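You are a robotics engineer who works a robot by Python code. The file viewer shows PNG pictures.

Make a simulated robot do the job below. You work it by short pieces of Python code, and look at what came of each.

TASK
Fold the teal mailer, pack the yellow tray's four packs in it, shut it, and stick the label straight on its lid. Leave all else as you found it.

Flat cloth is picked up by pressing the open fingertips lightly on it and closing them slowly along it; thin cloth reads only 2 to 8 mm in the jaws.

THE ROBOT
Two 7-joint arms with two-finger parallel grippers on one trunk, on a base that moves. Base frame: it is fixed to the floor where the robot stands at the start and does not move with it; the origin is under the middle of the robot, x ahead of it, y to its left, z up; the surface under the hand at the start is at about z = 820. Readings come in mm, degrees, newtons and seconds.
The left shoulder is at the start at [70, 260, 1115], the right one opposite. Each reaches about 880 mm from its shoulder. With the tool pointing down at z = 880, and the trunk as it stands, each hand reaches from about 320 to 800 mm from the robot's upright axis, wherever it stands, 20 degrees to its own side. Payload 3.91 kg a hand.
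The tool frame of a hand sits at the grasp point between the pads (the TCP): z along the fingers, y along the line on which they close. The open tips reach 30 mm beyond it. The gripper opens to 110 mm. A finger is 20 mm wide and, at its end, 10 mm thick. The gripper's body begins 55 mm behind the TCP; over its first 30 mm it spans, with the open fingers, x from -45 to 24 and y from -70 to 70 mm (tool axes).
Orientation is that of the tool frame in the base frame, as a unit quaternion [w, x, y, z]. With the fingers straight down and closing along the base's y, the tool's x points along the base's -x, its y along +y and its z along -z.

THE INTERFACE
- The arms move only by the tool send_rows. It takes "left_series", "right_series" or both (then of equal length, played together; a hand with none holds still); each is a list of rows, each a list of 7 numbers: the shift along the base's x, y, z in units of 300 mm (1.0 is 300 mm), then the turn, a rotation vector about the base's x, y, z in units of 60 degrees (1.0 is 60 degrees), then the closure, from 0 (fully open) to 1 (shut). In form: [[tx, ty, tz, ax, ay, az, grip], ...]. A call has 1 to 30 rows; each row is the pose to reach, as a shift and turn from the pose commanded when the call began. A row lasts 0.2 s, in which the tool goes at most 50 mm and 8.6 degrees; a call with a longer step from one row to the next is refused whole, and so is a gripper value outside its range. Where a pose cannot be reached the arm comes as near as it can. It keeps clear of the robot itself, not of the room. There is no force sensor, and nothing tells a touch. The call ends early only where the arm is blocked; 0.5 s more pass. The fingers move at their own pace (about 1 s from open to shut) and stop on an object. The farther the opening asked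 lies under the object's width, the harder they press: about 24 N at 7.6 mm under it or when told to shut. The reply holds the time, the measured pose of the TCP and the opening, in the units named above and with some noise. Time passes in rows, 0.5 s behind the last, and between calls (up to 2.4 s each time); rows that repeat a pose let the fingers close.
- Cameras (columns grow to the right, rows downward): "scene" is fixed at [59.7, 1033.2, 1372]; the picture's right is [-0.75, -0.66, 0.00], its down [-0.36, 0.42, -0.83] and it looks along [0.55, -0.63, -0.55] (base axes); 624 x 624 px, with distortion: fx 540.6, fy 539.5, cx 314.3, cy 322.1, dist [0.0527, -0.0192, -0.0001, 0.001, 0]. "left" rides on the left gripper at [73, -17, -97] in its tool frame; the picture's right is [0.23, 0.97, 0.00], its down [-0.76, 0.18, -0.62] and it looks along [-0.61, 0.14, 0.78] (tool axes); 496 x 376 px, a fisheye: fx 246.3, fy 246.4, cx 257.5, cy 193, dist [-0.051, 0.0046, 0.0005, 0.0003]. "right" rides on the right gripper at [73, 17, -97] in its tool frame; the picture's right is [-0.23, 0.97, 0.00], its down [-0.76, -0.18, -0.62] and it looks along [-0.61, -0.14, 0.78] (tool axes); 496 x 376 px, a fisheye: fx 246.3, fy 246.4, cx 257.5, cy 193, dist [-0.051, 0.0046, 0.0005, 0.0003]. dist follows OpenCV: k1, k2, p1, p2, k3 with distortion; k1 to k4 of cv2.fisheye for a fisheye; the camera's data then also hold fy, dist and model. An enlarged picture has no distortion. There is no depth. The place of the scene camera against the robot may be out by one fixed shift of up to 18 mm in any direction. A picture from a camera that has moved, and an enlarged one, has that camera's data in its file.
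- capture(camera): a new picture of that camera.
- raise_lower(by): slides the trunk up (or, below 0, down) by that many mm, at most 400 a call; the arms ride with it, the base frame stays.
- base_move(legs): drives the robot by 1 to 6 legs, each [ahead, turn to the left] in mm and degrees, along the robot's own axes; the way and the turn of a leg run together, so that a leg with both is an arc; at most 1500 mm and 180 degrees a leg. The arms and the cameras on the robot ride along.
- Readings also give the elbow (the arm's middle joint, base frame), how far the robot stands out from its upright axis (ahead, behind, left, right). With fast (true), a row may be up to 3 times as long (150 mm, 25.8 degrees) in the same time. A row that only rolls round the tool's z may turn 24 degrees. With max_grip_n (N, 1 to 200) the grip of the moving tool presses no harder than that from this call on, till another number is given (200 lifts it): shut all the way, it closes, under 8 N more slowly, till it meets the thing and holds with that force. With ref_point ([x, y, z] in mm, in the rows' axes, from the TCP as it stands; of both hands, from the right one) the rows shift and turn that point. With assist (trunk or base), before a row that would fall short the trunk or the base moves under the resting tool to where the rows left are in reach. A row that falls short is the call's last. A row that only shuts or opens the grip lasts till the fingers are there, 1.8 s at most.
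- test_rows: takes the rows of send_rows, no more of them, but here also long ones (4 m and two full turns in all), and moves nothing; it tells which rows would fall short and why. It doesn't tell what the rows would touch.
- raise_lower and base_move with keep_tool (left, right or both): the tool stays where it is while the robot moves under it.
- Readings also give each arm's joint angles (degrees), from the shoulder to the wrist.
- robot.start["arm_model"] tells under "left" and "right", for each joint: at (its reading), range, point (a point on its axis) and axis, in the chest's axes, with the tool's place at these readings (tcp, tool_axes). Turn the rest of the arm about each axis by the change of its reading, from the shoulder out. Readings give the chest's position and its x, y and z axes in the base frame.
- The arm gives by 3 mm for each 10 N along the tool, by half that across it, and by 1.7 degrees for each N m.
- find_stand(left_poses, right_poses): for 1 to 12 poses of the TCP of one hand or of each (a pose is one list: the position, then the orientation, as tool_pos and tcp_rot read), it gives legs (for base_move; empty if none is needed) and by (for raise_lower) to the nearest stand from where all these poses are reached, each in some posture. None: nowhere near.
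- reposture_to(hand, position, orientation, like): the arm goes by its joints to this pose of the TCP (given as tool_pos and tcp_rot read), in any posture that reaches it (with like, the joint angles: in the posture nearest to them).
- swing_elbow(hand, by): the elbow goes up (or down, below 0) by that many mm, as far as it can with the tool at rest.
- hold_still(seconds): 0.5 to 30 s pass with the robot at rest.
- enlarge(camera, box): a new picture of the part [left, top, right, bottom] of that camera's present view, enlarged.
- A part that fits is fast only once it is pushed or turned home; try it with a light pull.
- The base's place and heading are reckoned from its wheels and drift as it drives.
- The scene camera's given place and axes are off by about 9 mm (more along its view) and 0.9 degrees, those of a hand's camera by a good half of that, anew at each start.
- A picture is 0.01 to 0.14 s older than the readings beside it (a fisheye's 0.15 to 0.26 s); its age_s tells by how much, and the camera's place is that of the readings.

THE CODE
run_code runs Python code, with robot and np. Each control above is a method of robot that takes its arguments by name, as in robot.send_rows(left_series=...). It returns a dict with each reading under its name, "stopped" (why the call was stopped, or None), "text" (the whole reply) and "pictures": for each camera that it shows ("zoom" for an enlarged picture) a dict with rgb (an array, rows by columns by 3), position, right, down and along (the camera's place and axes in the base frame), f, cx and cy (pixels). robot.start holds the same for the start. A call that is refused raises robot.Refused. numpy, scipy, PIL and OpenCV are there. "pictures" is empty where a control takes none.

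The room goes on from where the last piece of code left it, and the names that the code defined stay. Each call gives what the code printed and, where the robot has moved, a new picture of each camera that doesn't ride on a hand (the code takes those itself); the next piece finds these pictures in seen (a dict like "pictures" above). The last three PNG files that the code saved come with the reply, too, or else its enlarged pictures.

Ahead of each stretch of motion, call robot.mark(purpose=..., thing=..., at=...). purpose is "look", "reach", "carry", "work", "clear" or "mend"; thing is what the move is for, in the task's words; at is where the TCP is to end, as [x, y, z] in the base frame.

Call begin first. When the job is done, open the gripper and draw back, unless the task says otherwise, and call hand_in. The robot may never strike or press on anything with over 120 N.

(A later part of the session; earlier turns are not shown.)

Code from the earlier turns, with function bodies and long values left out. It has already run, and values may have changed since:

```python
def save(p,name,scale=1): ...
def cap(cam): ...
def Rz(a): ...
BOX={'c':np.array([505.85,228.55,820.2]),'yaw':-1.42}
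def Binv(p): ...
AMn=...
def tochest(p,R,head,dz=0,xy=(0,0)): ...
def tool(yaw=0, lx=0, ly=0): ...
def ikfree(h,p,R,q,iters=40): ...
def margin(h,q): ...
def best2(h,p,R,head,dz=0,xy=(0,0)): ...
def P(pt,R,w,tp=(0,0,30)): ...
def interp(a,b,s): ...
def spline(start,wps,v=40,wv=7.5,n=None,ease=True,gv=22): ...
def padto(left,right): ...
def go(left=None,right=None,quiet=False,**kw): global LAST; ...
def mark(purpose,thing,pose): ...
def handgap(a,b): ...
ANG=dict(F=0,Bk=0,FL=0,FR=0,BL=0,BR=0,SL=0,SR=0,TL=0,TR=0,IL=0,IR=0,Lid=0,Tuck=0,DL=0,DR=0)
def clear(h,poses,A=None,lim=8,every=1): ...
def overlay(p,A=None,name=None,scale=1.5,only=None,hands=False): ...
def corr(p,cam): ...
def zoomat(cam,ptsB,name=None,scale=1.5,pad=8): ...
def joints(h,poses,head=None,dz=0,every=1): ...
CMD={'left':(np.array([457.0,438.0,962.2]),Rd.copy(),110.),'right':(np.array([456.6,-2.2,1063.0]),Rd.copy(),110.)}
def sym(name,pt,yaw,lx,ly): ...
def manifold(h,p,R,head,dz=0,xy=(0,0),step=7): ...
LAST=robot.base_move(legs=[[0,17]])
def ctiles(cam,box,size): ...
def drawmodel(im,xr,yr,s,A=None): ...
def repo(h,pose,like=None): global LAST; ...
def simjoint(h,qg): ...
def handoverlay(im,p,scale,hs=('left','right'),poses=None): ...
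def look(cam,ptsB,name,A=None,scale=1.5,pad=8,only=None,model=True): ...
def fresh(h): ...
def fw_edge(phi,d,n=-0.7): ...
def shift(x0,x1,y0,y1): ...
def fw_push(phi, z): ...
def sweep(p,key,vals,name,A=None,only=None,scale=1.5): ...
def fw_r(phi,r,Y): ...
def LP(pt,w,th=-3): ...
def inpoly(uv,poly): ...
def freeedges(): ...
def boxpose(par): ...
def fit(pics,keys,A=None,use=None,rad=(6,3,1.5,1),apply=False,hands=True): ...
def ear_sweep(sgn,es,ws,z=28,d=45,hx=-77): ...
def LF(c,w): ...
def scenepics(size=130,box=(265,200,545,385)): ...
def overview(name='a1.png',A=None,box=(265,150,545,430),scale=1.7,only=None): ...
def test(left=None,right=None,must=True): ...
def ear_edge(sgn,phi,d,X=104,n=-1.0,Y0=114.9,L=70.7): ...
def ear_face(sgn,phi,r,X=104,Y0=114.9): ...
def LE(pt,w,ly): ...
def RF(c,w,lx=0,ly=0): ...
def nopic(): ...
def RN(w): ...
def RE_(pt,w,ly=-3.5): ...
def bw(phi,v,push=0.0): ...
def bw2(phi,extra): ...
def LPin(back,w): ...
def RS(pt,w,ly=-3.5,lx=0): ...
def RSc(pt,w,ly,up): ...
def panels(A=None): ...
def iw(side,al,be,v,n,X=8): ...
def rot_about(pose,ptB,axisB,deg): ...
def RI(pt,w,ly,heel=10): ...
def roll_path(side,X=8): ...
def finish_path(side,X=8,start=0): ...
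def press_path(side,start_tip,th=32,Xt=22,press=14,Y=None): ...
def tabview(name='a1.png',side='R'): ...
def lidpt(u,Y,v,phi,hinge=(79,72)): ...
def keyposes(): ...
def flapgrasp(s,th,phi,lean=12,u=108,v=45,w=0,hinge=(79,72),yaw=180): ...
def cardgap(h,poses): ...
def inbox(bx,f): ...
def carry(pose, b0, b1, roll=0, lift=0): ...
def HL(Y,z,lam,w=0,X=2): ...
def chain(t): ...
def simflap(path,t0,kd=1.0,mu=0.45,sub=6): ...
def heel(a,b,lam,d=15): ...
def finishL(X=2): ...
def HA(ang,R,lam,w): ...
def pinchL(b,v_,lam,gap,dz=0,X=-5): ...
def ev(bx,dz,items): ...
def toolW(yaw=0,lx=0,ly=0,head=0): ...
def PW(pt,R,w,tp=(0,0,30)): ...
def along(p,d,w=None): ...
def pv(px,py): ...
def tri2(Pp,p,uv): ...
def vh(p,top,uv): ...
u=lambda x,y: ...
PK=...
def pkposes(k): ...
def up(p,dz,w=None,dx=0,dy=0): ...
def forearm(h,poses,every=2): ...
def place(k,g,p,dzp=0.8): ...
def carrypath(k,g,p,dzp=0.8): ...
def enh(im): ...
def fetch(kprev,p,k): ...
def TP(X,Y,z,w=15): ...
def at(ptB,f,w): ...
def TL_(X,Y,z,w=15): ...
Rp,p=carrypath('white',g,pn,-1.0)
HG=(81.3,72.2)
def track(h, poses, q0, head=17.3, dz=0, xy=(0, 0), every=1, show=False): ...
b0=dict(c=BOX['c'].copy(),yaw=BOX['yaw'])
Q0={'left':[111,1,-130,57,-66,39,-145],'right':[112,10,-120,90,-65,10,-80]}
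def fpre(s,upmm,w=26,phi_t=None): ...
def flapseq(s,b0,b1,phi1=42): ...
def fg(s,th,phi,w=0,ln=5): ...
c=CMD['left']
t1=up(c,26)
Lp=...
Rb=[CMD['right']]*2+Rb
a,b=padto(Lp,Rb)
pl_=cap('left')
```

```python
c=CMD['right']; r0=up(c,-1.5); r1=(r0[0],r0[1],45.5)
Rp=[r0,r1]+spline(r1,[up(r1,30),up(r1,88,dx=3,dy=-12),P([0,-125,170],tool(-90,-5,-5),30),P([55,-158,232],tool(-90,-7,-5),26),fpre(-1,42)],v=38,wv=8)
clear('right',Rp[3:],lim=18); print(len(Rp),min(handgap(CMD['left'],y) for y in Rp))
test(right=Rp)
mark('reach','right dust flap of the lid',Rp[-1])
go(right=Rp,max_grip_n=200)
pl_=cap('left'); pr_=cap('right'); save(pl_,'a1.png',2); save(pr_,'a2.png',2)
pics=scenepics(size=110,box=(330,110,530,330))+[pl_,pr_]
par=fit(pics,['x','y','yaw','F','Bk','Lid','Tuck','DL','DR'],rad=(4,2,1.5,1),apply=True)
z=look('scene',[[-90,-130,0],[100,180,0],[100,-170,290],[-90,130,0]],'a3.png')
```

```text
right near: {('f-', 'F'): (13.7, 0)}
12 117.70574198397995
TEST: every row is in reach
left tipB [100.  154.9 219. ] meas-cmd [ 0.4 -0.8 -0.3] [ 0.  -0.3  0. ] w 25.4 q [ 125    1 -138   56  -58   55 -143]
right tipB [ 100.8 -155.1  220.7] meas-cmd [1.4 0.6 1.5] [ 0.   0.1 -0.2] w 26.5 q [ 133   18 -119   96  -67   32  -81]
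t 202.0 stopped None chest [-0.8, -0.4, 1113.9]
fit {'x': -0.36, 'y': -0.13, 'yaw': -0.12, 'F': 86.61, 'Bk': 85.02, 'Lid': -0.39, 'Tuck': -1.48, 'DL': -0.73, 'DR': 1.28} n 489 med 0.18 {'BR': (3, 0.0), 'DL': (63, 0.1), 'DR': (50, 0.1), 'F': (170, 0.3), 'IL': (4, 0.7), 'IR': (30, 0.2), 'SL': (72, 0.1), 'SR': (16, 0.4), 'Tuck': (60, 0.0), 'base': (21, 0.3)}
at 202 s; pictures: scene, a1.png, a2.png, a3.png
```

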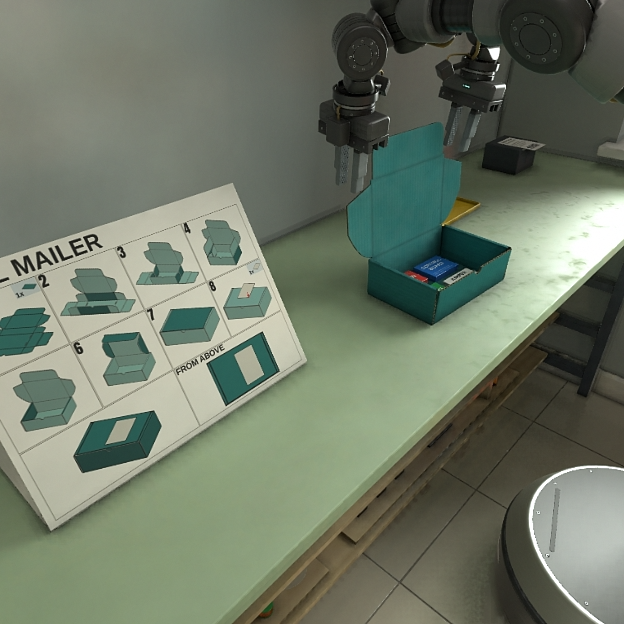

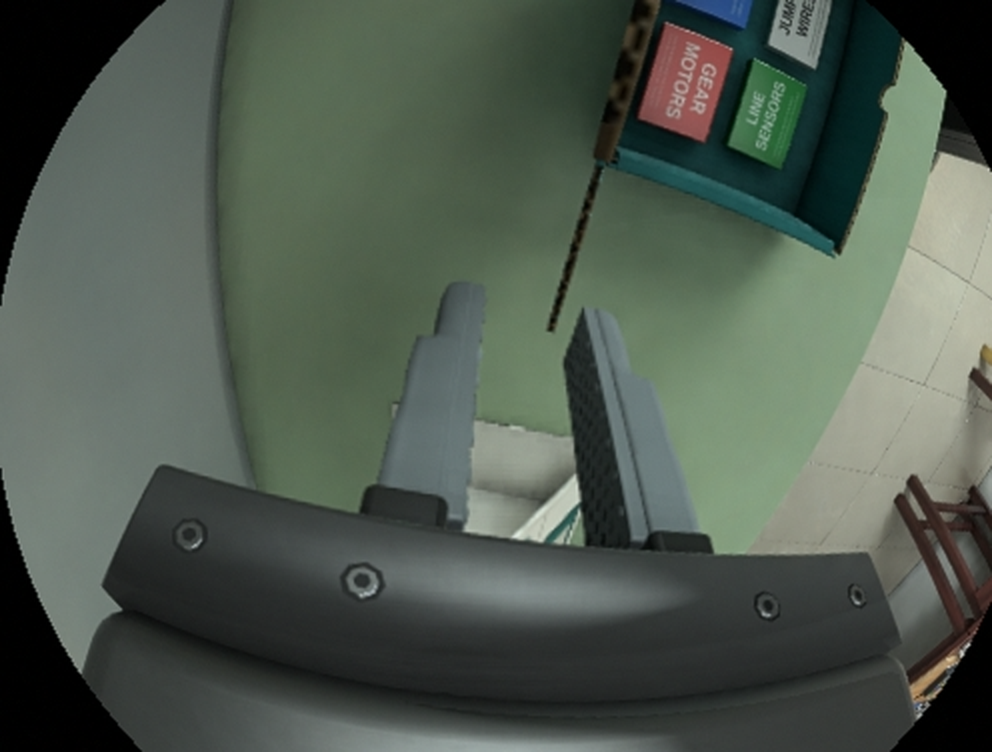

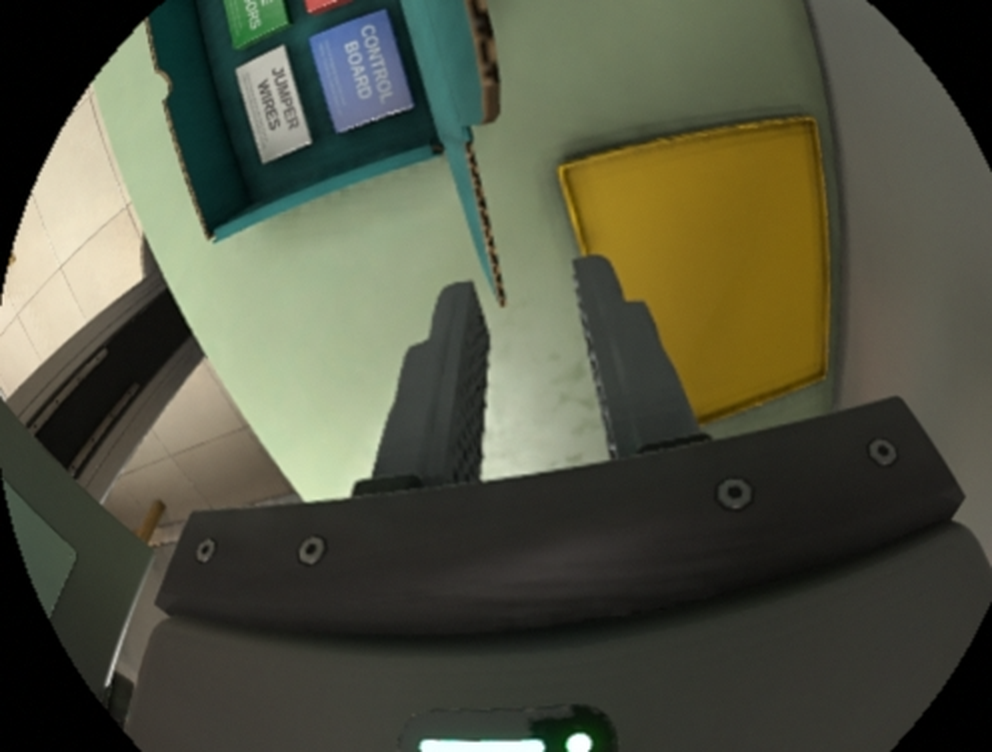

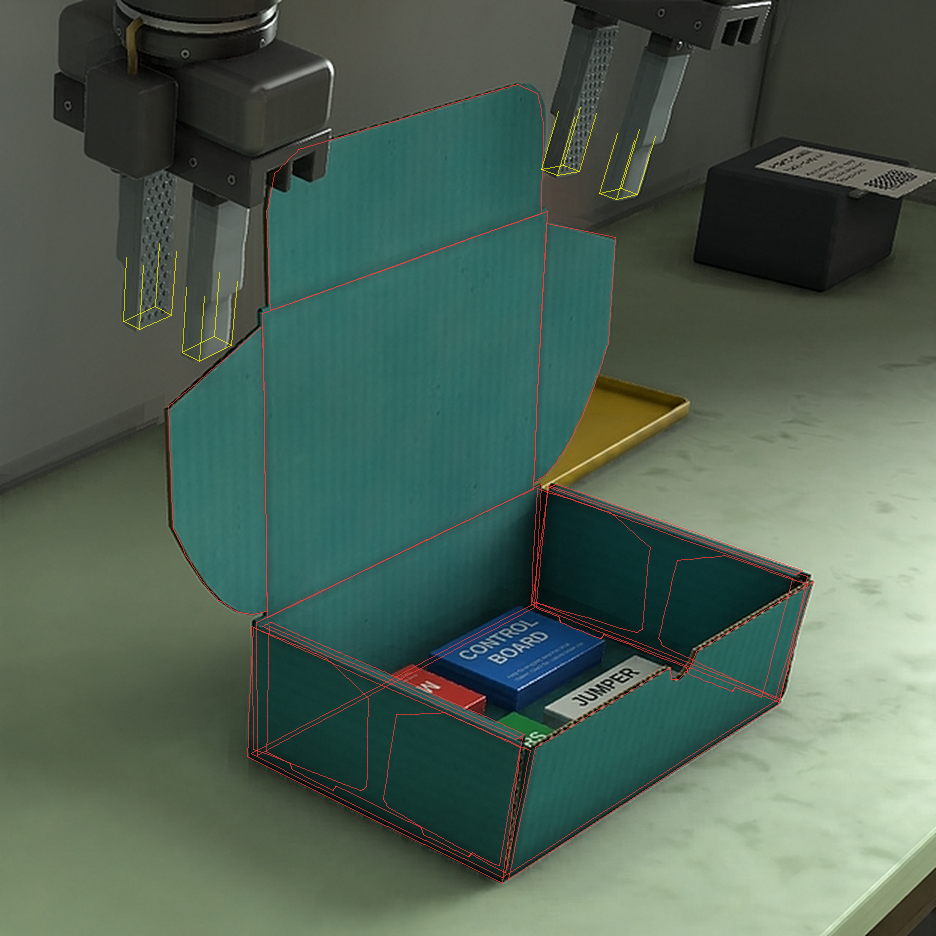

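```python
S={}
for h,s in (('left',1),('right',-1)):
    a=fpre(s,0,26); b=fg(s,0,83,0); off=Rz(BOX['yaw'])@([0,0.5,0] if s>0 else [-1,-0.5,-1.0])
    rows=spline(CMD[h],[fpre(s,18),a],v=18)+[(a[0],a[1],10.)]+[(*interp(a,b,0.3)[:2],0.),(*interp(a,b,0.7)[:2],0.),b]
    rows+=[fg(s,t,83) for t in (4,11,19,27,35,43,51,59,67,75,83,90,95,97)]
    S[h]=[(p_+off*(i>0),R_,w_) for i,(p_,R_,w_) in enumerate(rows)]
print(len(S['left']),len(S['right'])); test(left=S['left'],right=S['right'])
mark('work','dust flaps of the lid: fold them in',S['right'][-1])
go(left=S['left'],right=S['right'])
pl_=cap('left'); pr_=cap('right'); save(pl_,'a1.png',2); save(pr_,'a2.png',2)
pics=scenepics(size=110,box=(330,110,530,330))+[pl_,pr_]
par=fit(pics,['x','y','z','pitch','yaw','F','Bk','Lid','Tuck','DL','DR'],A={'DL':96,'DR':96,'Lid':12},rad=(8,4,2,1.5,1))
z=zoomat('scene',[[-90,-130,0],[100,180,0],[100,-170,290],[-90,130,0]],'a3.png')
```

```text
22 22
TEST: every row is in reach
left tipB [ 23.  103.1 172.5] meas-cmd [-1.   1.1  0.5] [0.1 0.  0. ] w 1.9 q [ 123   15 -113   93  -68   21  -26]
right tipB [  25.7 -100.6  171.7] meas-cmd [2.6 1.4 0.7] [-0.1 -0.1 -0.1] w 2.0 q [ 129    6 -112  105  -70   23   35]
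t 207.4 stopped None chest [-0.9, -0.3, 1114.4]
fit {'x': 0.03, 'y': 0.95, 'z': -0.61, 'pitch': -0.66, 'yaw': 0.21, 'F': 88.49, 'Bk': 83.89, 'Lid': 12.64, 'Tuck': 0.12, 'DL': 99.72, 'DR': 95.3} n 400 med 0.14 {'BR': (2, 0.3), 'DL': (50, 0.1), 'DR': (47, 0.1), 'F': (105, 0.2), 'FR': (1, 1.1), 'IL': (4, 0.1), 'IR': (48, 0.1), 'SL': (69, 0.1), 'SR': (21, 0.2), 'Tuck': (37, 0.2), 'base': (16, 0.2)}
at 207 s; pictures: scene, a1.png, a2.png, a3.png
```

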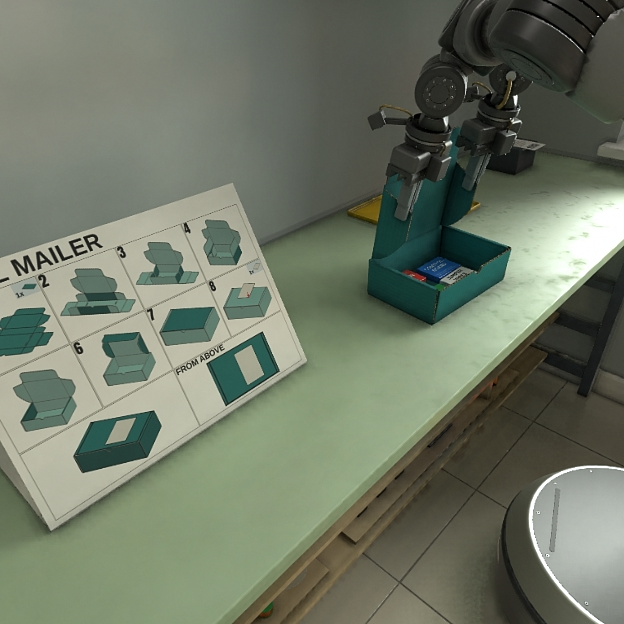

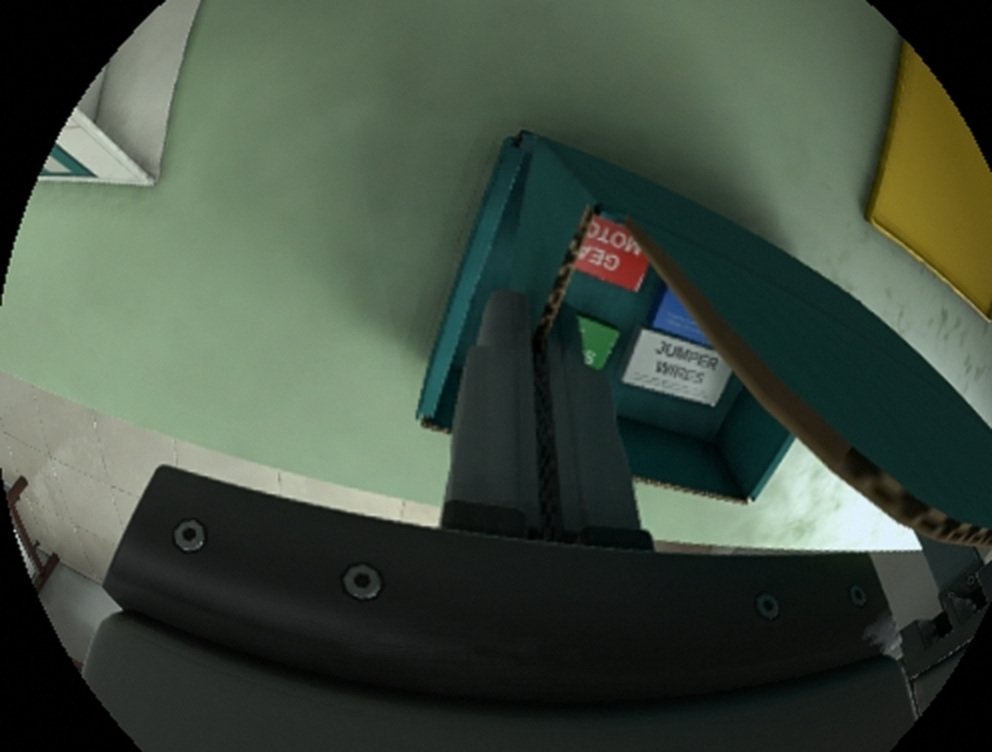

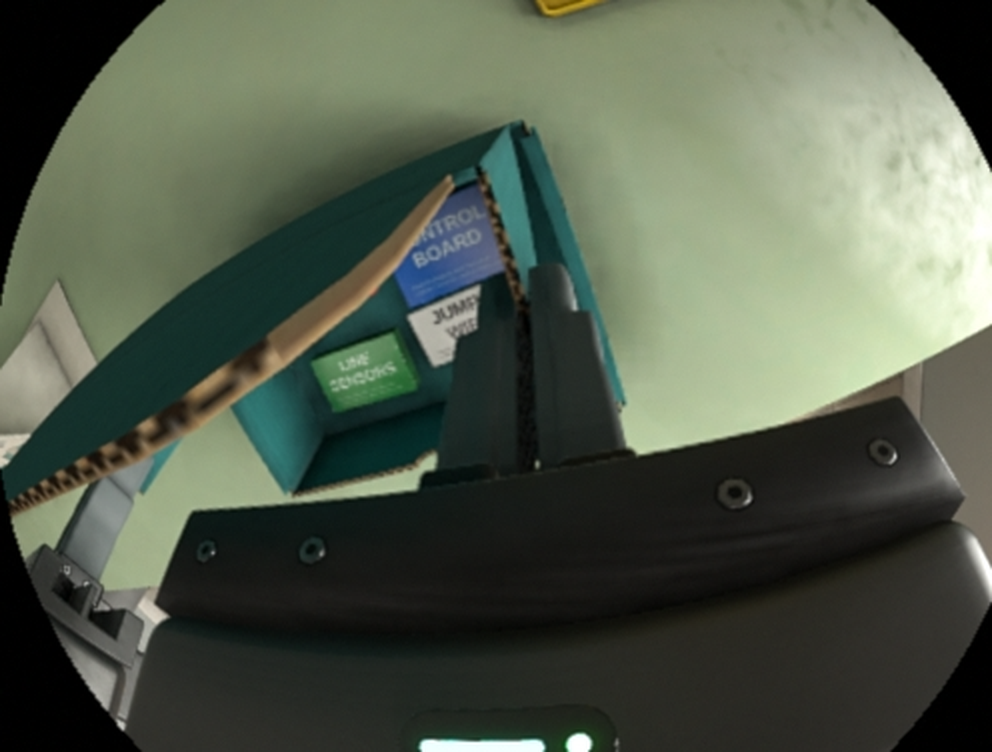

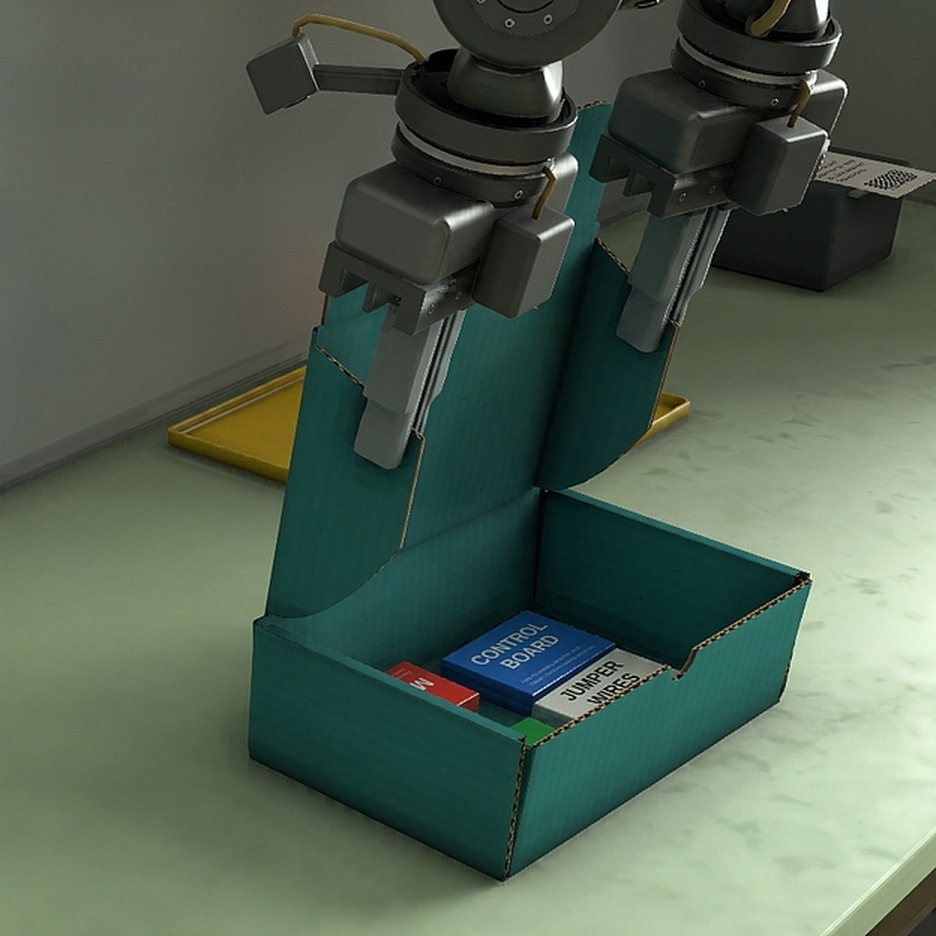

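```python
b0=dict(c=BOX['c'].copy(),yaw=BOX['yaw']); b1=dict(c=np.array([552,170,820.2]),yaw=10.)
S={}
for h,s in (('left',1),('right',-1)):
    d0=CMD[h][0]-fg(s,97,83)[0]; rows=[]
    for f in (0.04,0.13,0.25,0.38,0.51,0.64,0.77,0.88,0.96,1):
        bx=dict(c=b0['c']+(b1['c']-b0['c'])*f,yaw=b0['yaw']+(b1['yaw']-b0['yaw'])*f)
        ps=inbox(bx,lambda:fg(s,97-2*f,83+(42-83)*f)); rows.append((ps[0]+d0,ps[1],0.))
    S[h]=rows
test(left=S['left'],right=S['right'])
mark('work','lid of the mailer: lower it with the dust flaps inside',S['right'][-1])
go(left=S['left'],right=S['right'])
BOX.update(c=b1['c'].copy(),yaw=b1['yaw'])
pl_=cap('left'); pr_=cap('right'); save(pl_,'a1.png',2); save(pr_,'a2.png',2)
pics=scenepics(size=110,box=(320,130,520,330))+[pl_,pr_]
par=fit(pics,['x','y','z','pitch','yaw','F','Bk','Lid','Tuck','DL','DR'],A={'DL':96,'DR':95,'Lid':53},rad=(8,4,2,1.5,1))
z=zoomat('scene',[[-110,-130,0],[100,130,0],[0,-120,240],[-110,130,0]],'a3.png')
```

```text
TEST: every row is in reach
left tipB [  6.   92.4 109.8] meas-cmd [-0.9  1.2 -0.2] [-0.1 -0.4  0.1] w 1.9 q [ 119    6 -125  131  -72  -45   34]
right tipB [  59.8 -108.   111. ] meas-cmd [-0.   0.7  2.2] [-0.  0.  0.] w 2.0 q [ 126  -13 -131  130  -75  -31   64]
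t 210.0 stopped None chest [0.2, 0.2, 1116.5]
fit {'x': -0.02, 'y': -1.07, 'z': -1.17, 'pitch': -0.38, 'yaw': 0.06, 'F': 87.12, 'Bk': 86.06, 'Lid': 51.01, 'Tuck': 1.25, 'DL': 92.05, 'DR': 93.11} n 142 med 0.1 {'DL': (35, 0.1), 'DR': (13, 0.1), 'F': (14, 0.1), 'IL': (1, 3.0), 'IR': (6, 0.2), 'SL': (35, 0.1), 'Tuck': (35, 0.1), 'base': (3, 2.5)}
at 210 s; pictures: scene, a1.png, a2.png, a3.png
```

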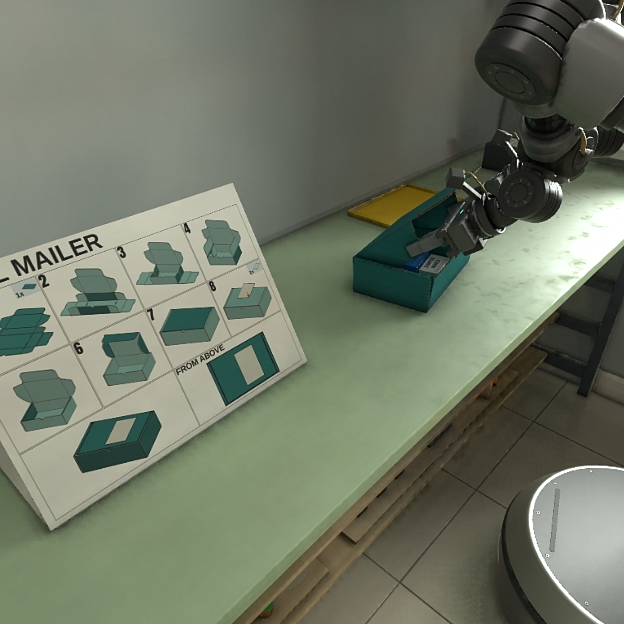

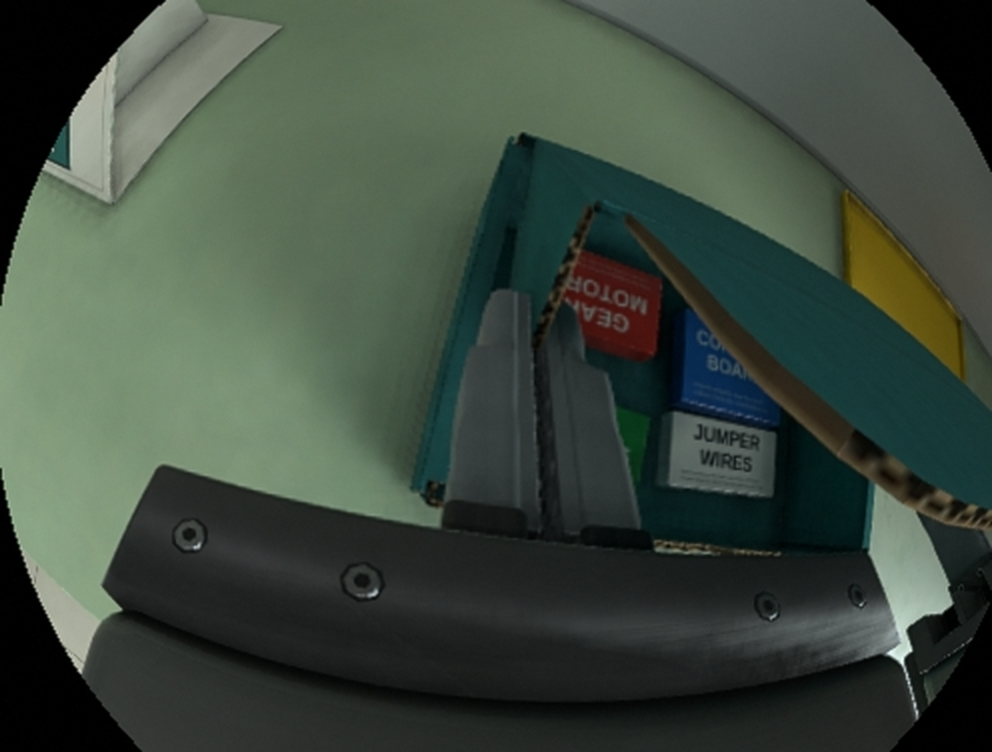

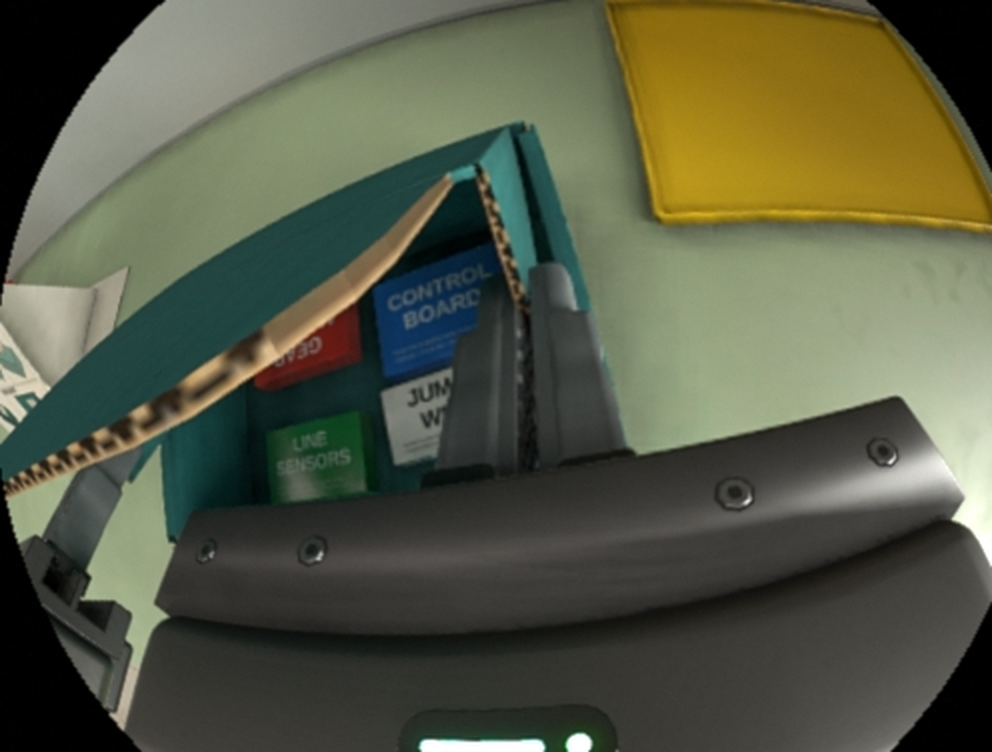

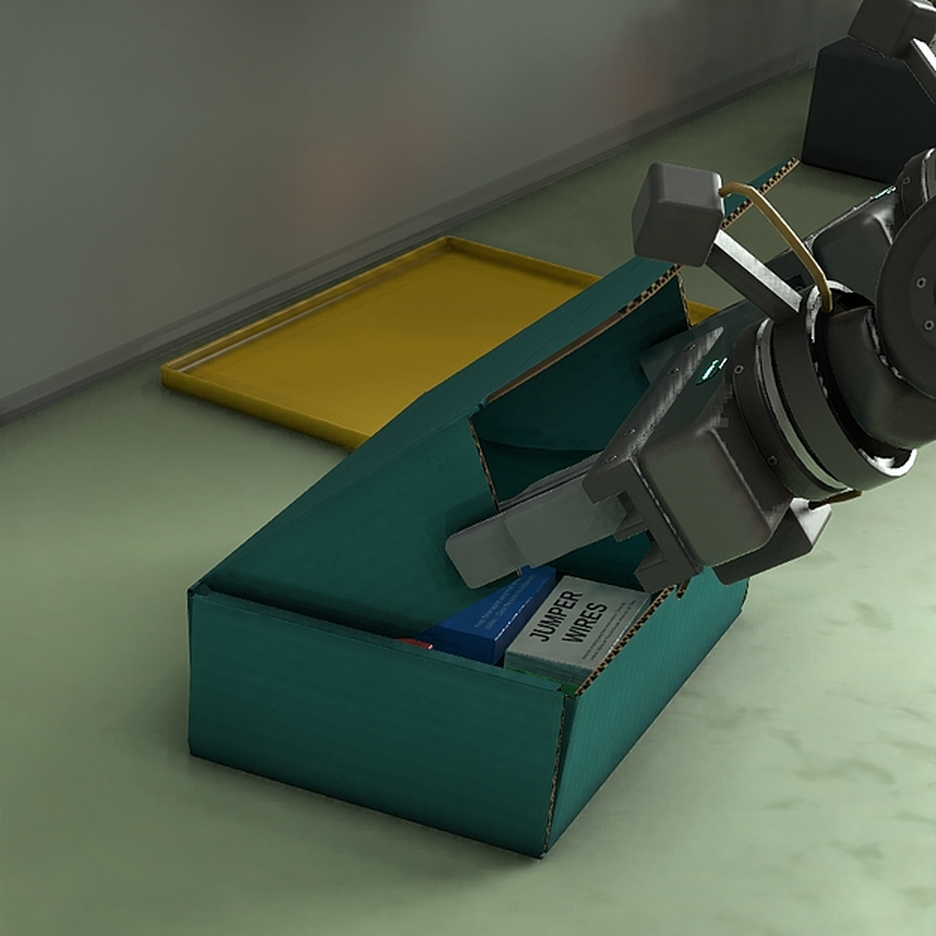

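```python
S={h:[(CMD[h][0],CMD[h][1],20.)] for h in ('left','right')}
mark('clear','dust flaps of the lid',S['right'][-1])
go(left=S['left'],right=S['right'])
pl_=cap('left'); pr_=cap('right'); save(pl_,'a1.png',2); save(pr_,'a2.png',2)
pics=scenepics(size=110,box=(320,130,520,330))+[pl_,pr_]
par=fit(pics,['x','y','yaw','F','Bk','Lid','Tuck','DL','DR'],A={'DL':89,'DR':89,'Lid':50,'Bk':85},rad=(12,8,4,2,1.5,1))
z=zoomat('scene',[[-110,-130,0],[100,130,0],[0,-120,240],[-110,130,0]],'a3.png')
```

```text
left tipB [-29.4 104.3 110.3] meas-cmd [-2.   0.7  0.5] [0.  0.1 0.2] w 20.1 q [ 119    6 -124  131  -72  -45   34]
right tipB [ -27.1 -102.5  108.6] meas-cmd [ 1.5  0.8 -0.2] [0. 0. 0.] w 19.9 q [ 126  -13 -131  130  -75  -31   64]
t 211.4 stopped None chest [0.7, 0.2, 1116.4]
fit {'x': -8.43, 'y': 11.77, 'yaw': -1.54, 'F': 91.34, 'Bk': 69.39, 'Lid': 71.5, 'Tuck': -50.53, 'DL': 119.0, 'DR': 119.23} n 85 med 0.28 {'DL': (6, 0.1), 'DR': (3, 0.5), 'F': (16, 0.3), 'IR': (9, 1.2), 'SL': (32, 0.1), 'Tuck': (9, 0.5), 'base': (10, 0.2)}
at 211 s; pictures: scene, a1.png, a2.png, a3.png
```

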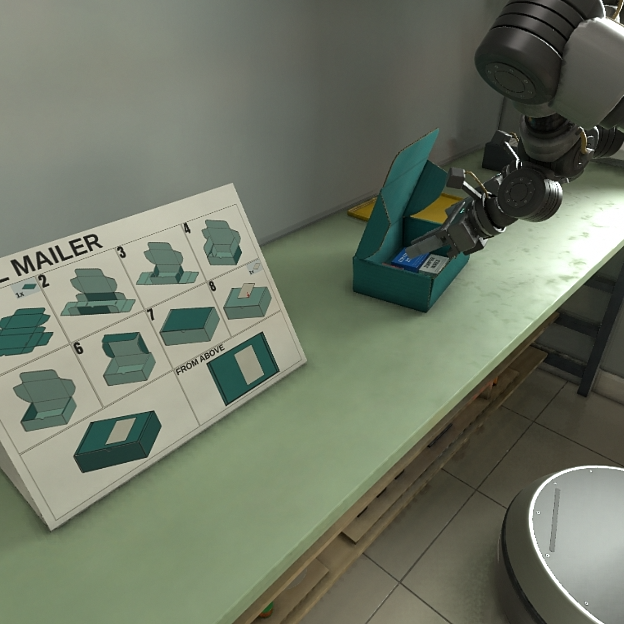

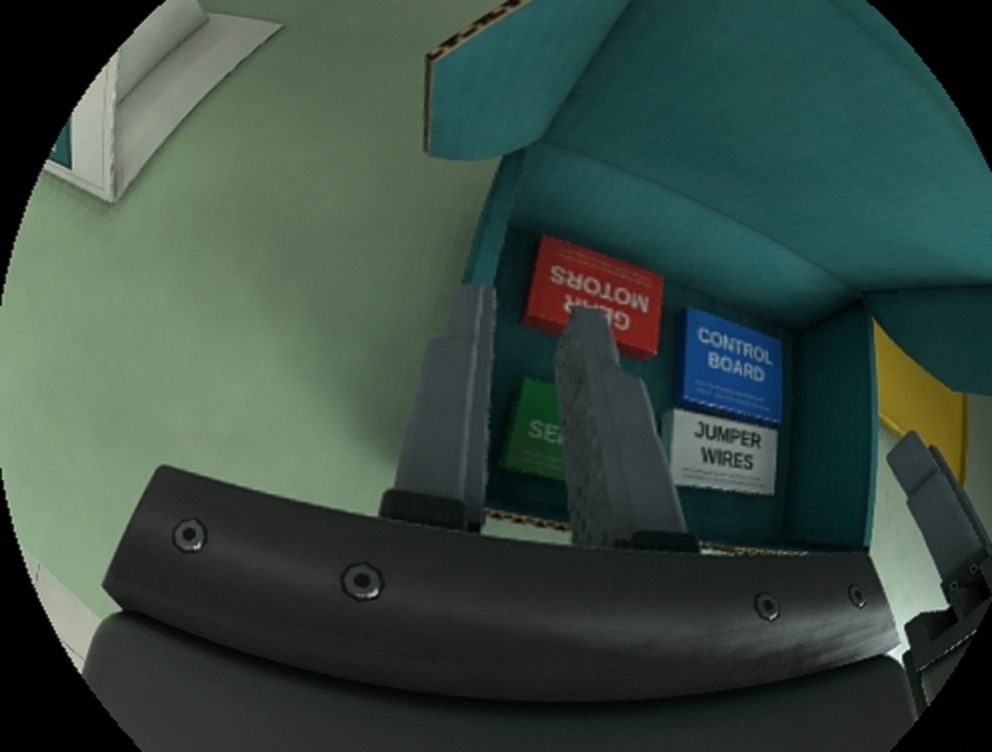

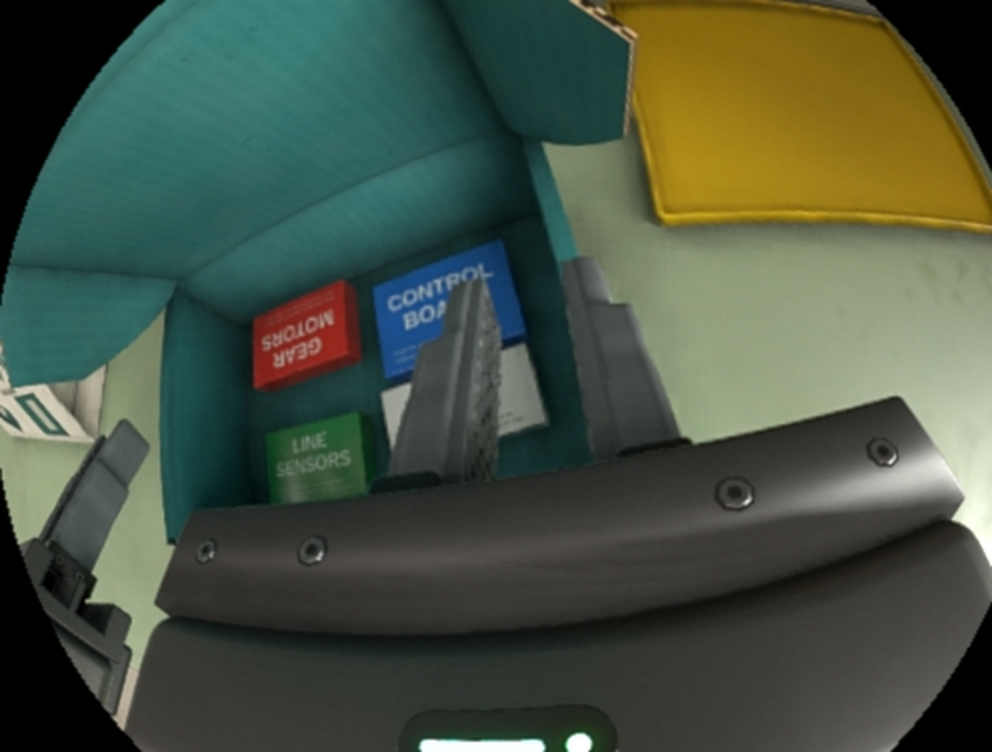

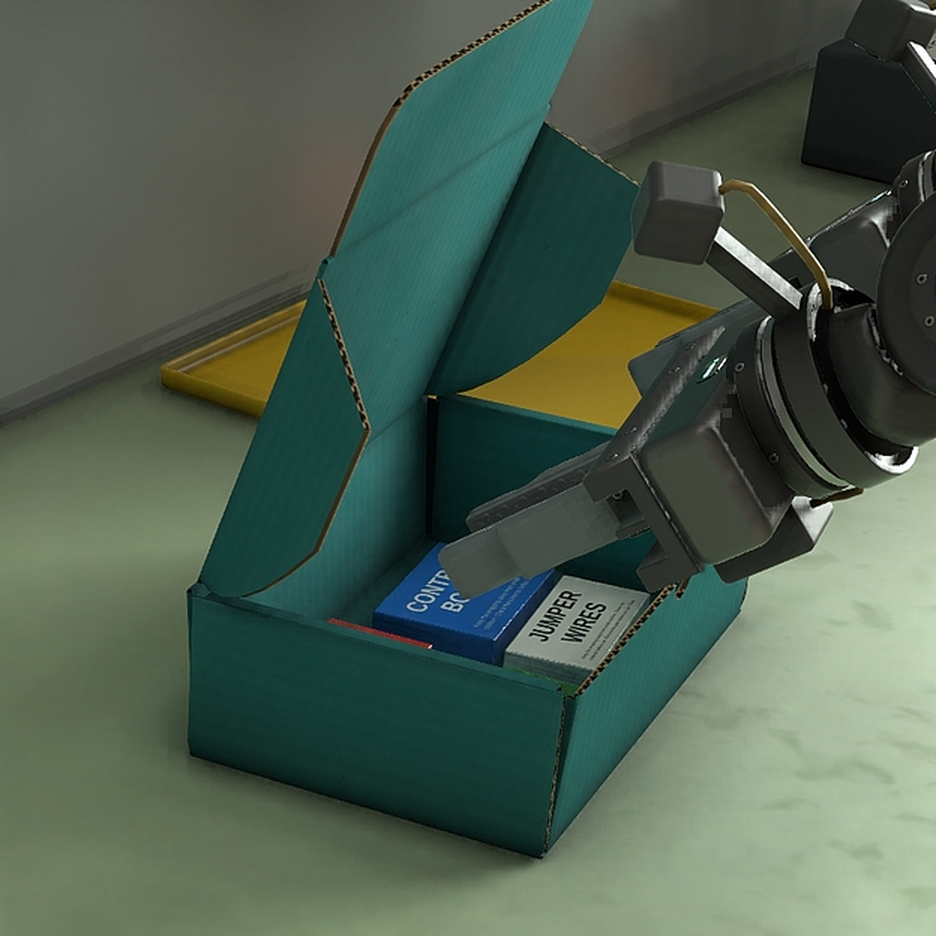

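```python
BOX['c']=BOX['c']+Rz(BOX['yaw'])@[0,-0.6,0]
pics=scenepics(size=110,box=(320,110,520,330))+[pl_,pr_]
par=fit(pics,['x','y','yaw','F','Bk','Lid','Tuck','DL','DR'],A={'DL':50,'DR':50,'Lid':24,'Bk':85,'Tuck':0},rad=(12,8,4,2,1.5,1),apply=True)
z=look('scene',[[-110,-130,0],[100,130,0],[0,-120,290],[-110,130,0]],'a3.png'); overlay(pl_,None,'a1.png',2)
```

```text
fit {'x': -0.94, 'y': 0.83, 'yaw': -0.05, 'F': 86.69, 'Bk': 84.35, 'Lid': 23.94, 'Tuck': -1.24, 'DL': 52.57, 'DR': 51.54} n 448 med 0.15 {'BL': (2, 0.2), 'BR': (4, 0.4), 'DL': (110, 0.3), 'DR': (97, 0.1), 'F': (28, 0.2), 'FL': (1, 0.5), 'IL': (12, 1.7), 'IR': (41, 0.2), 'SL': (67, 0.1), 'SR': (3, 0.6), 'Tuck': (78, 0.1), 'base': (5, 0.5)}
at 211 s; pictures: a3.png, a1.png
```

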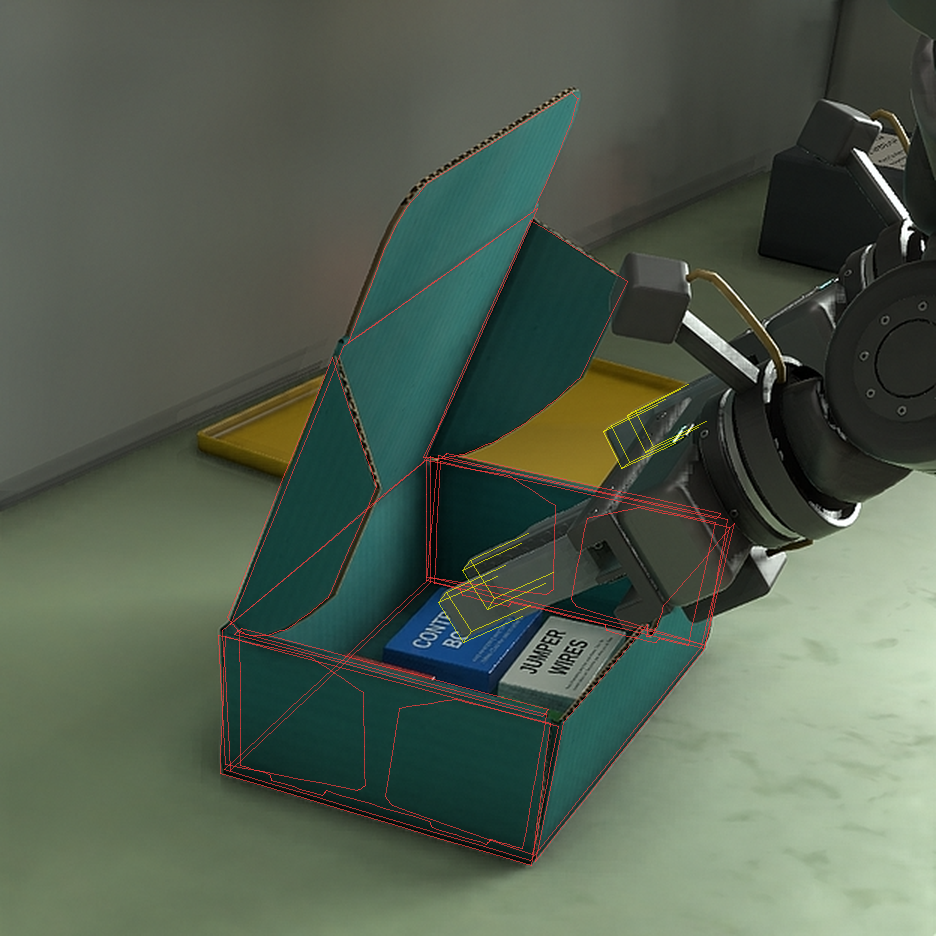

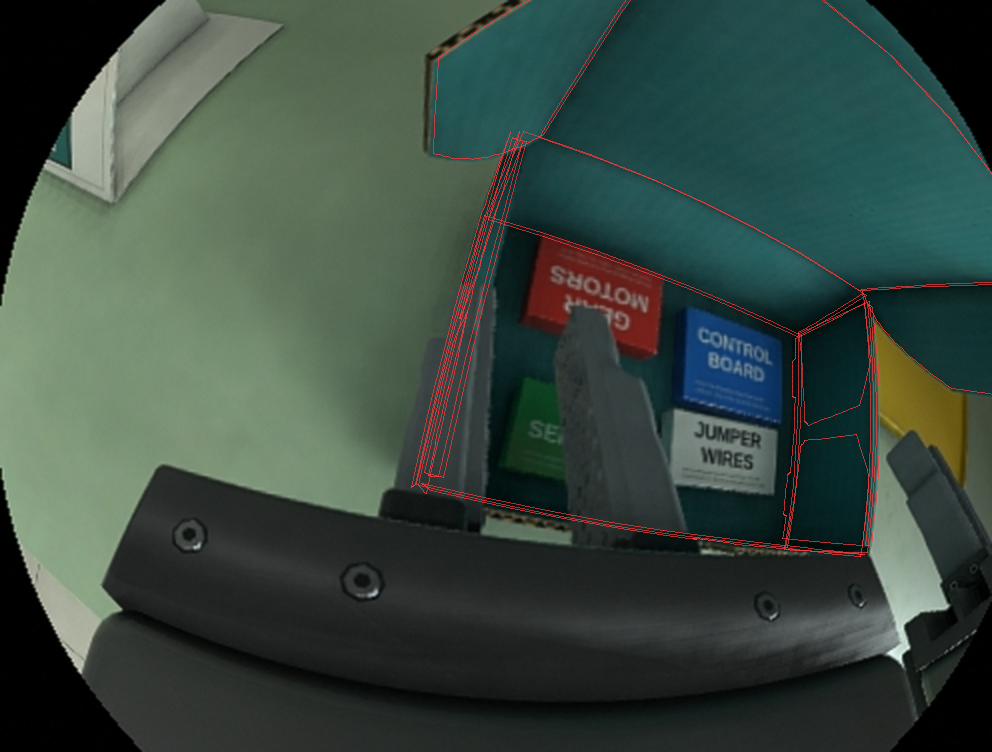

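```python
HG=(81.7,72.2); PH0=180-ANG['Bk']-ANG['Lid']; TH={1:ANG['DL'],-1:ANG['DR']}; PH1=44
def LA(phi,th=89,tau=0): return {'Lid':180-ANG['Bk']-phi,'DL':th,'DR':th,'Tuck':tau}
def fgv(s,th,phi,v,w,u=106): return flapgrasp(s,th,phi,5,u=u,v=v,w=w,hinge=HG)
S={};SA={}
for h,s in (('left',1),('right',-1)):
    a=spline(CMD[h],[fgv(s,TH[s]+8,PH0-6,100,24,u=112),fgv(s,TH[s],PH0,80,22,u=109),fgv(s,TH[s],PH0,45,20)],v=20,wv=7.5)
    clear(h,a,lim=12)
    rows=a+[fgv(s,TH[s],PH0,45,0)]+[fg(s,t,PH0) for t in (57,65,73,81,88)]+[fg(s,94,PH0-2),fg(s,96,PH0-7),fg(s,96,PH0-13),fg(s,95,PH0-19),fg(s,94,PH0-24),fg(s,93,PH1+1),fg(s,92,PH1)]
    S[h]=rows; print(h,len(rows),track(h,rows,LAST[h+'_joint angles'])[0])
# right hand onto the lid
def lidtop(phi,r,Y,dz=0,w=70,lx=0,ly=0):
    q=lidpt(r,Y,-1.5,phi,HG); return P(q+[0,0,dz],tool(180,lx,ly),w,(-8.5,0,30))
e=S['right'][-1]; r1=(e[0],e[1],20.)
Rh=[r1]+spline(r1,[along(r1,30),P([-50,-165,150],tool(180,-38,-4),30),P([5,-185,190],tool(180,-15,-4),50),P([48,-110,175],tool(180,0,-2),70),lidtop(PH1,55,-15,28),lidtop(PH1,55,-10,8)],v=34,wv=7.5)
clear('right',Rh[2:],LA(PH1),lim=16); q=track('right',S['right'],LAST['right_joint angles'])[1]; print(len(Rh),track('right',Rh,q)[0],min(handgap(S['left'][-1],x) for x in Rh))
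# left hand on the tuck flap
def tuckpt(phi,tau,s,Y=0,n=-1.5):
    c=lidpt(146,Y,0,phi,HG); a=np.radians(phi-tau); return c+s*np.array([-np.cos(a),0,np.sin(a)])+n*np.array([-np.sin(a),0,-np.cos(a)])
def LT(phi,tau,s,lam,w,yaw=-90,Y=0,gap=0):
    rho=lam+phi-tau; sg=1 if yaw<0 else -1; R=tool(yaw,-lam,0); q=tuckpt(phi,tau,s,Y,-1.5-gap)
    heel=7*np.clip(-rho/12,0,1)
    return P(q,R,w,(0,sg*(w/2+heel),30))
for yaw in (-90,90):
    seq=[LT(44,0,50,45,24,yaw),LT(44,30,50,45,14,yaw),LT(42,60,50,45,18,yaw),LT(35,85,48,45,12,yaw),LT(26,99,44,40,0,yaw)]
    print(yaw,[(int(o[0]),o[1].round().astype(int).tolist()) for ps in seq[::2] for o in [best2('left',ps[0],ps[1],17.3)[0]]])
    print([Binv(p_[0]+p_[1]@[0,0,30]).round().tolist() for p_ in seq],[Binv(p_[0]+p_[1]@[0,20,30]).round().tolist() for p_ in seq[:1]])
nopic()
```

```text
left near: {('f+', 'DL'): (6.9, 9), ('f-', 'DL'): (8.3, 10)}
left 24 (13, 0, [121, 8, -126, 130, -65, -43, 25])
right near: {('f+', 'DR'): (8.3, 10), ('f-', 'DR'): (6.9, 9)}
right 24 (10, 2, [130, 1, -129, 133, -65, -26, 33])
right near: {('f-', 'DR'): (13.1, 0), ('f+', 'Lid'): (4.5, 12), ('f-', 'Lid'): (4.5, 12)}
15 (5, 3, [136, 5, -128, 138, -63, -23, 44]) 86.07100552072184
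-90 [(19, [137, -3, -113, 125, -65, -14, 120]), (14, [133, -9, -117, 129, -66, -21, 128]), (15, [121, -7, -117, 123, -68, -24, 121])]
[[-67.0, -0.0, 201.0], [-76.0, -0.0, 182.0], [-81.0, -0.0, 150.0], [-76.0, -0.0, 114.0], [-69.0, -0.0, 90.0]] [[-53.0, -0.0, 215.0]]
90 [(19, [137, -3, -113, 125, -65, -14, -60]), (14, [133, -9, -117, 129, -66, -21, -52]), (15, [121, -7, -117, 123, -68, -24, -59])]
[[-67.0, 0.0, 201.0], [-76.0, -0.0, 182.0], [-81.0, -0.0, 150.0], [-76.0, 0.0, 114.0], [-69.0, -0.0, 90.0]] [[-81.0, 0.0, 187.0]]
at 211 s; pictures: none.png
```

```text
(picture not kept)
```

```python
test(left=S['left'],right=S['right'])
mark('mend','dust flaps of the lid: fold them in again and lower the lid',S['right'][-1])
go(left=S['left'],right=S['right'])
pl_=cap('left'); pr_=cap('right'); save(pl_,'a1.png',2); save(pr_,'a2.png',2)
pics=scenepics(size=110,box=(320,130,520,330))+[pl_,pr_]
par=fit(pics,['x','y','yaw','F','Bk','Lid','Tuck','DL','DR'],A=LA(PH1,92),rad=(8,4,2,1.5,1))
z=zoomat('scene',[[-110,-130,0],[100,130,0],[0,-120,240],[-110,130,0]],'a3.png')
```

```text
TEST: every row is in reach
left tipB [-28.  107.  113.7] meas-cmd [-2.4  1.5  0. ] [-0.1 -0.4  0.2] w 2.1 q [ 118   10 -121  130  -73  -42   27]
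right tipB [ -24.9 -104.6  114.4] meas-cmd [0.8 0.8 0.8] [ 0.2 -0.3 -0.2] w 1.9 q [ 128  -10 -130  130  -72  -30   56]
t 217.5 stopped None chest [0.3, 0.5, 1116.3]
fit {'x': 1.37, 'y': 0.26, 'yaw': -0.31, 'F': 86.83, 'Bk': 86.77, 'Lid': 48.75, 'Tuck': 0.61, 'DL': 92.96, 'DR': 93.65} n 152 med 0.21 {'DL': (33, 0.3), 'DR': (3, 0.2), 'F': (20, 0.2), 'IR': (19, 0.8), 'SL': (37, 0.1), 'SR': (1, 0.2), 'Tuck': (36, 0.1), 'base': (3, 1.2)}
at 217 s; pictures: scene, a1.png, a2.png, a3.png
```

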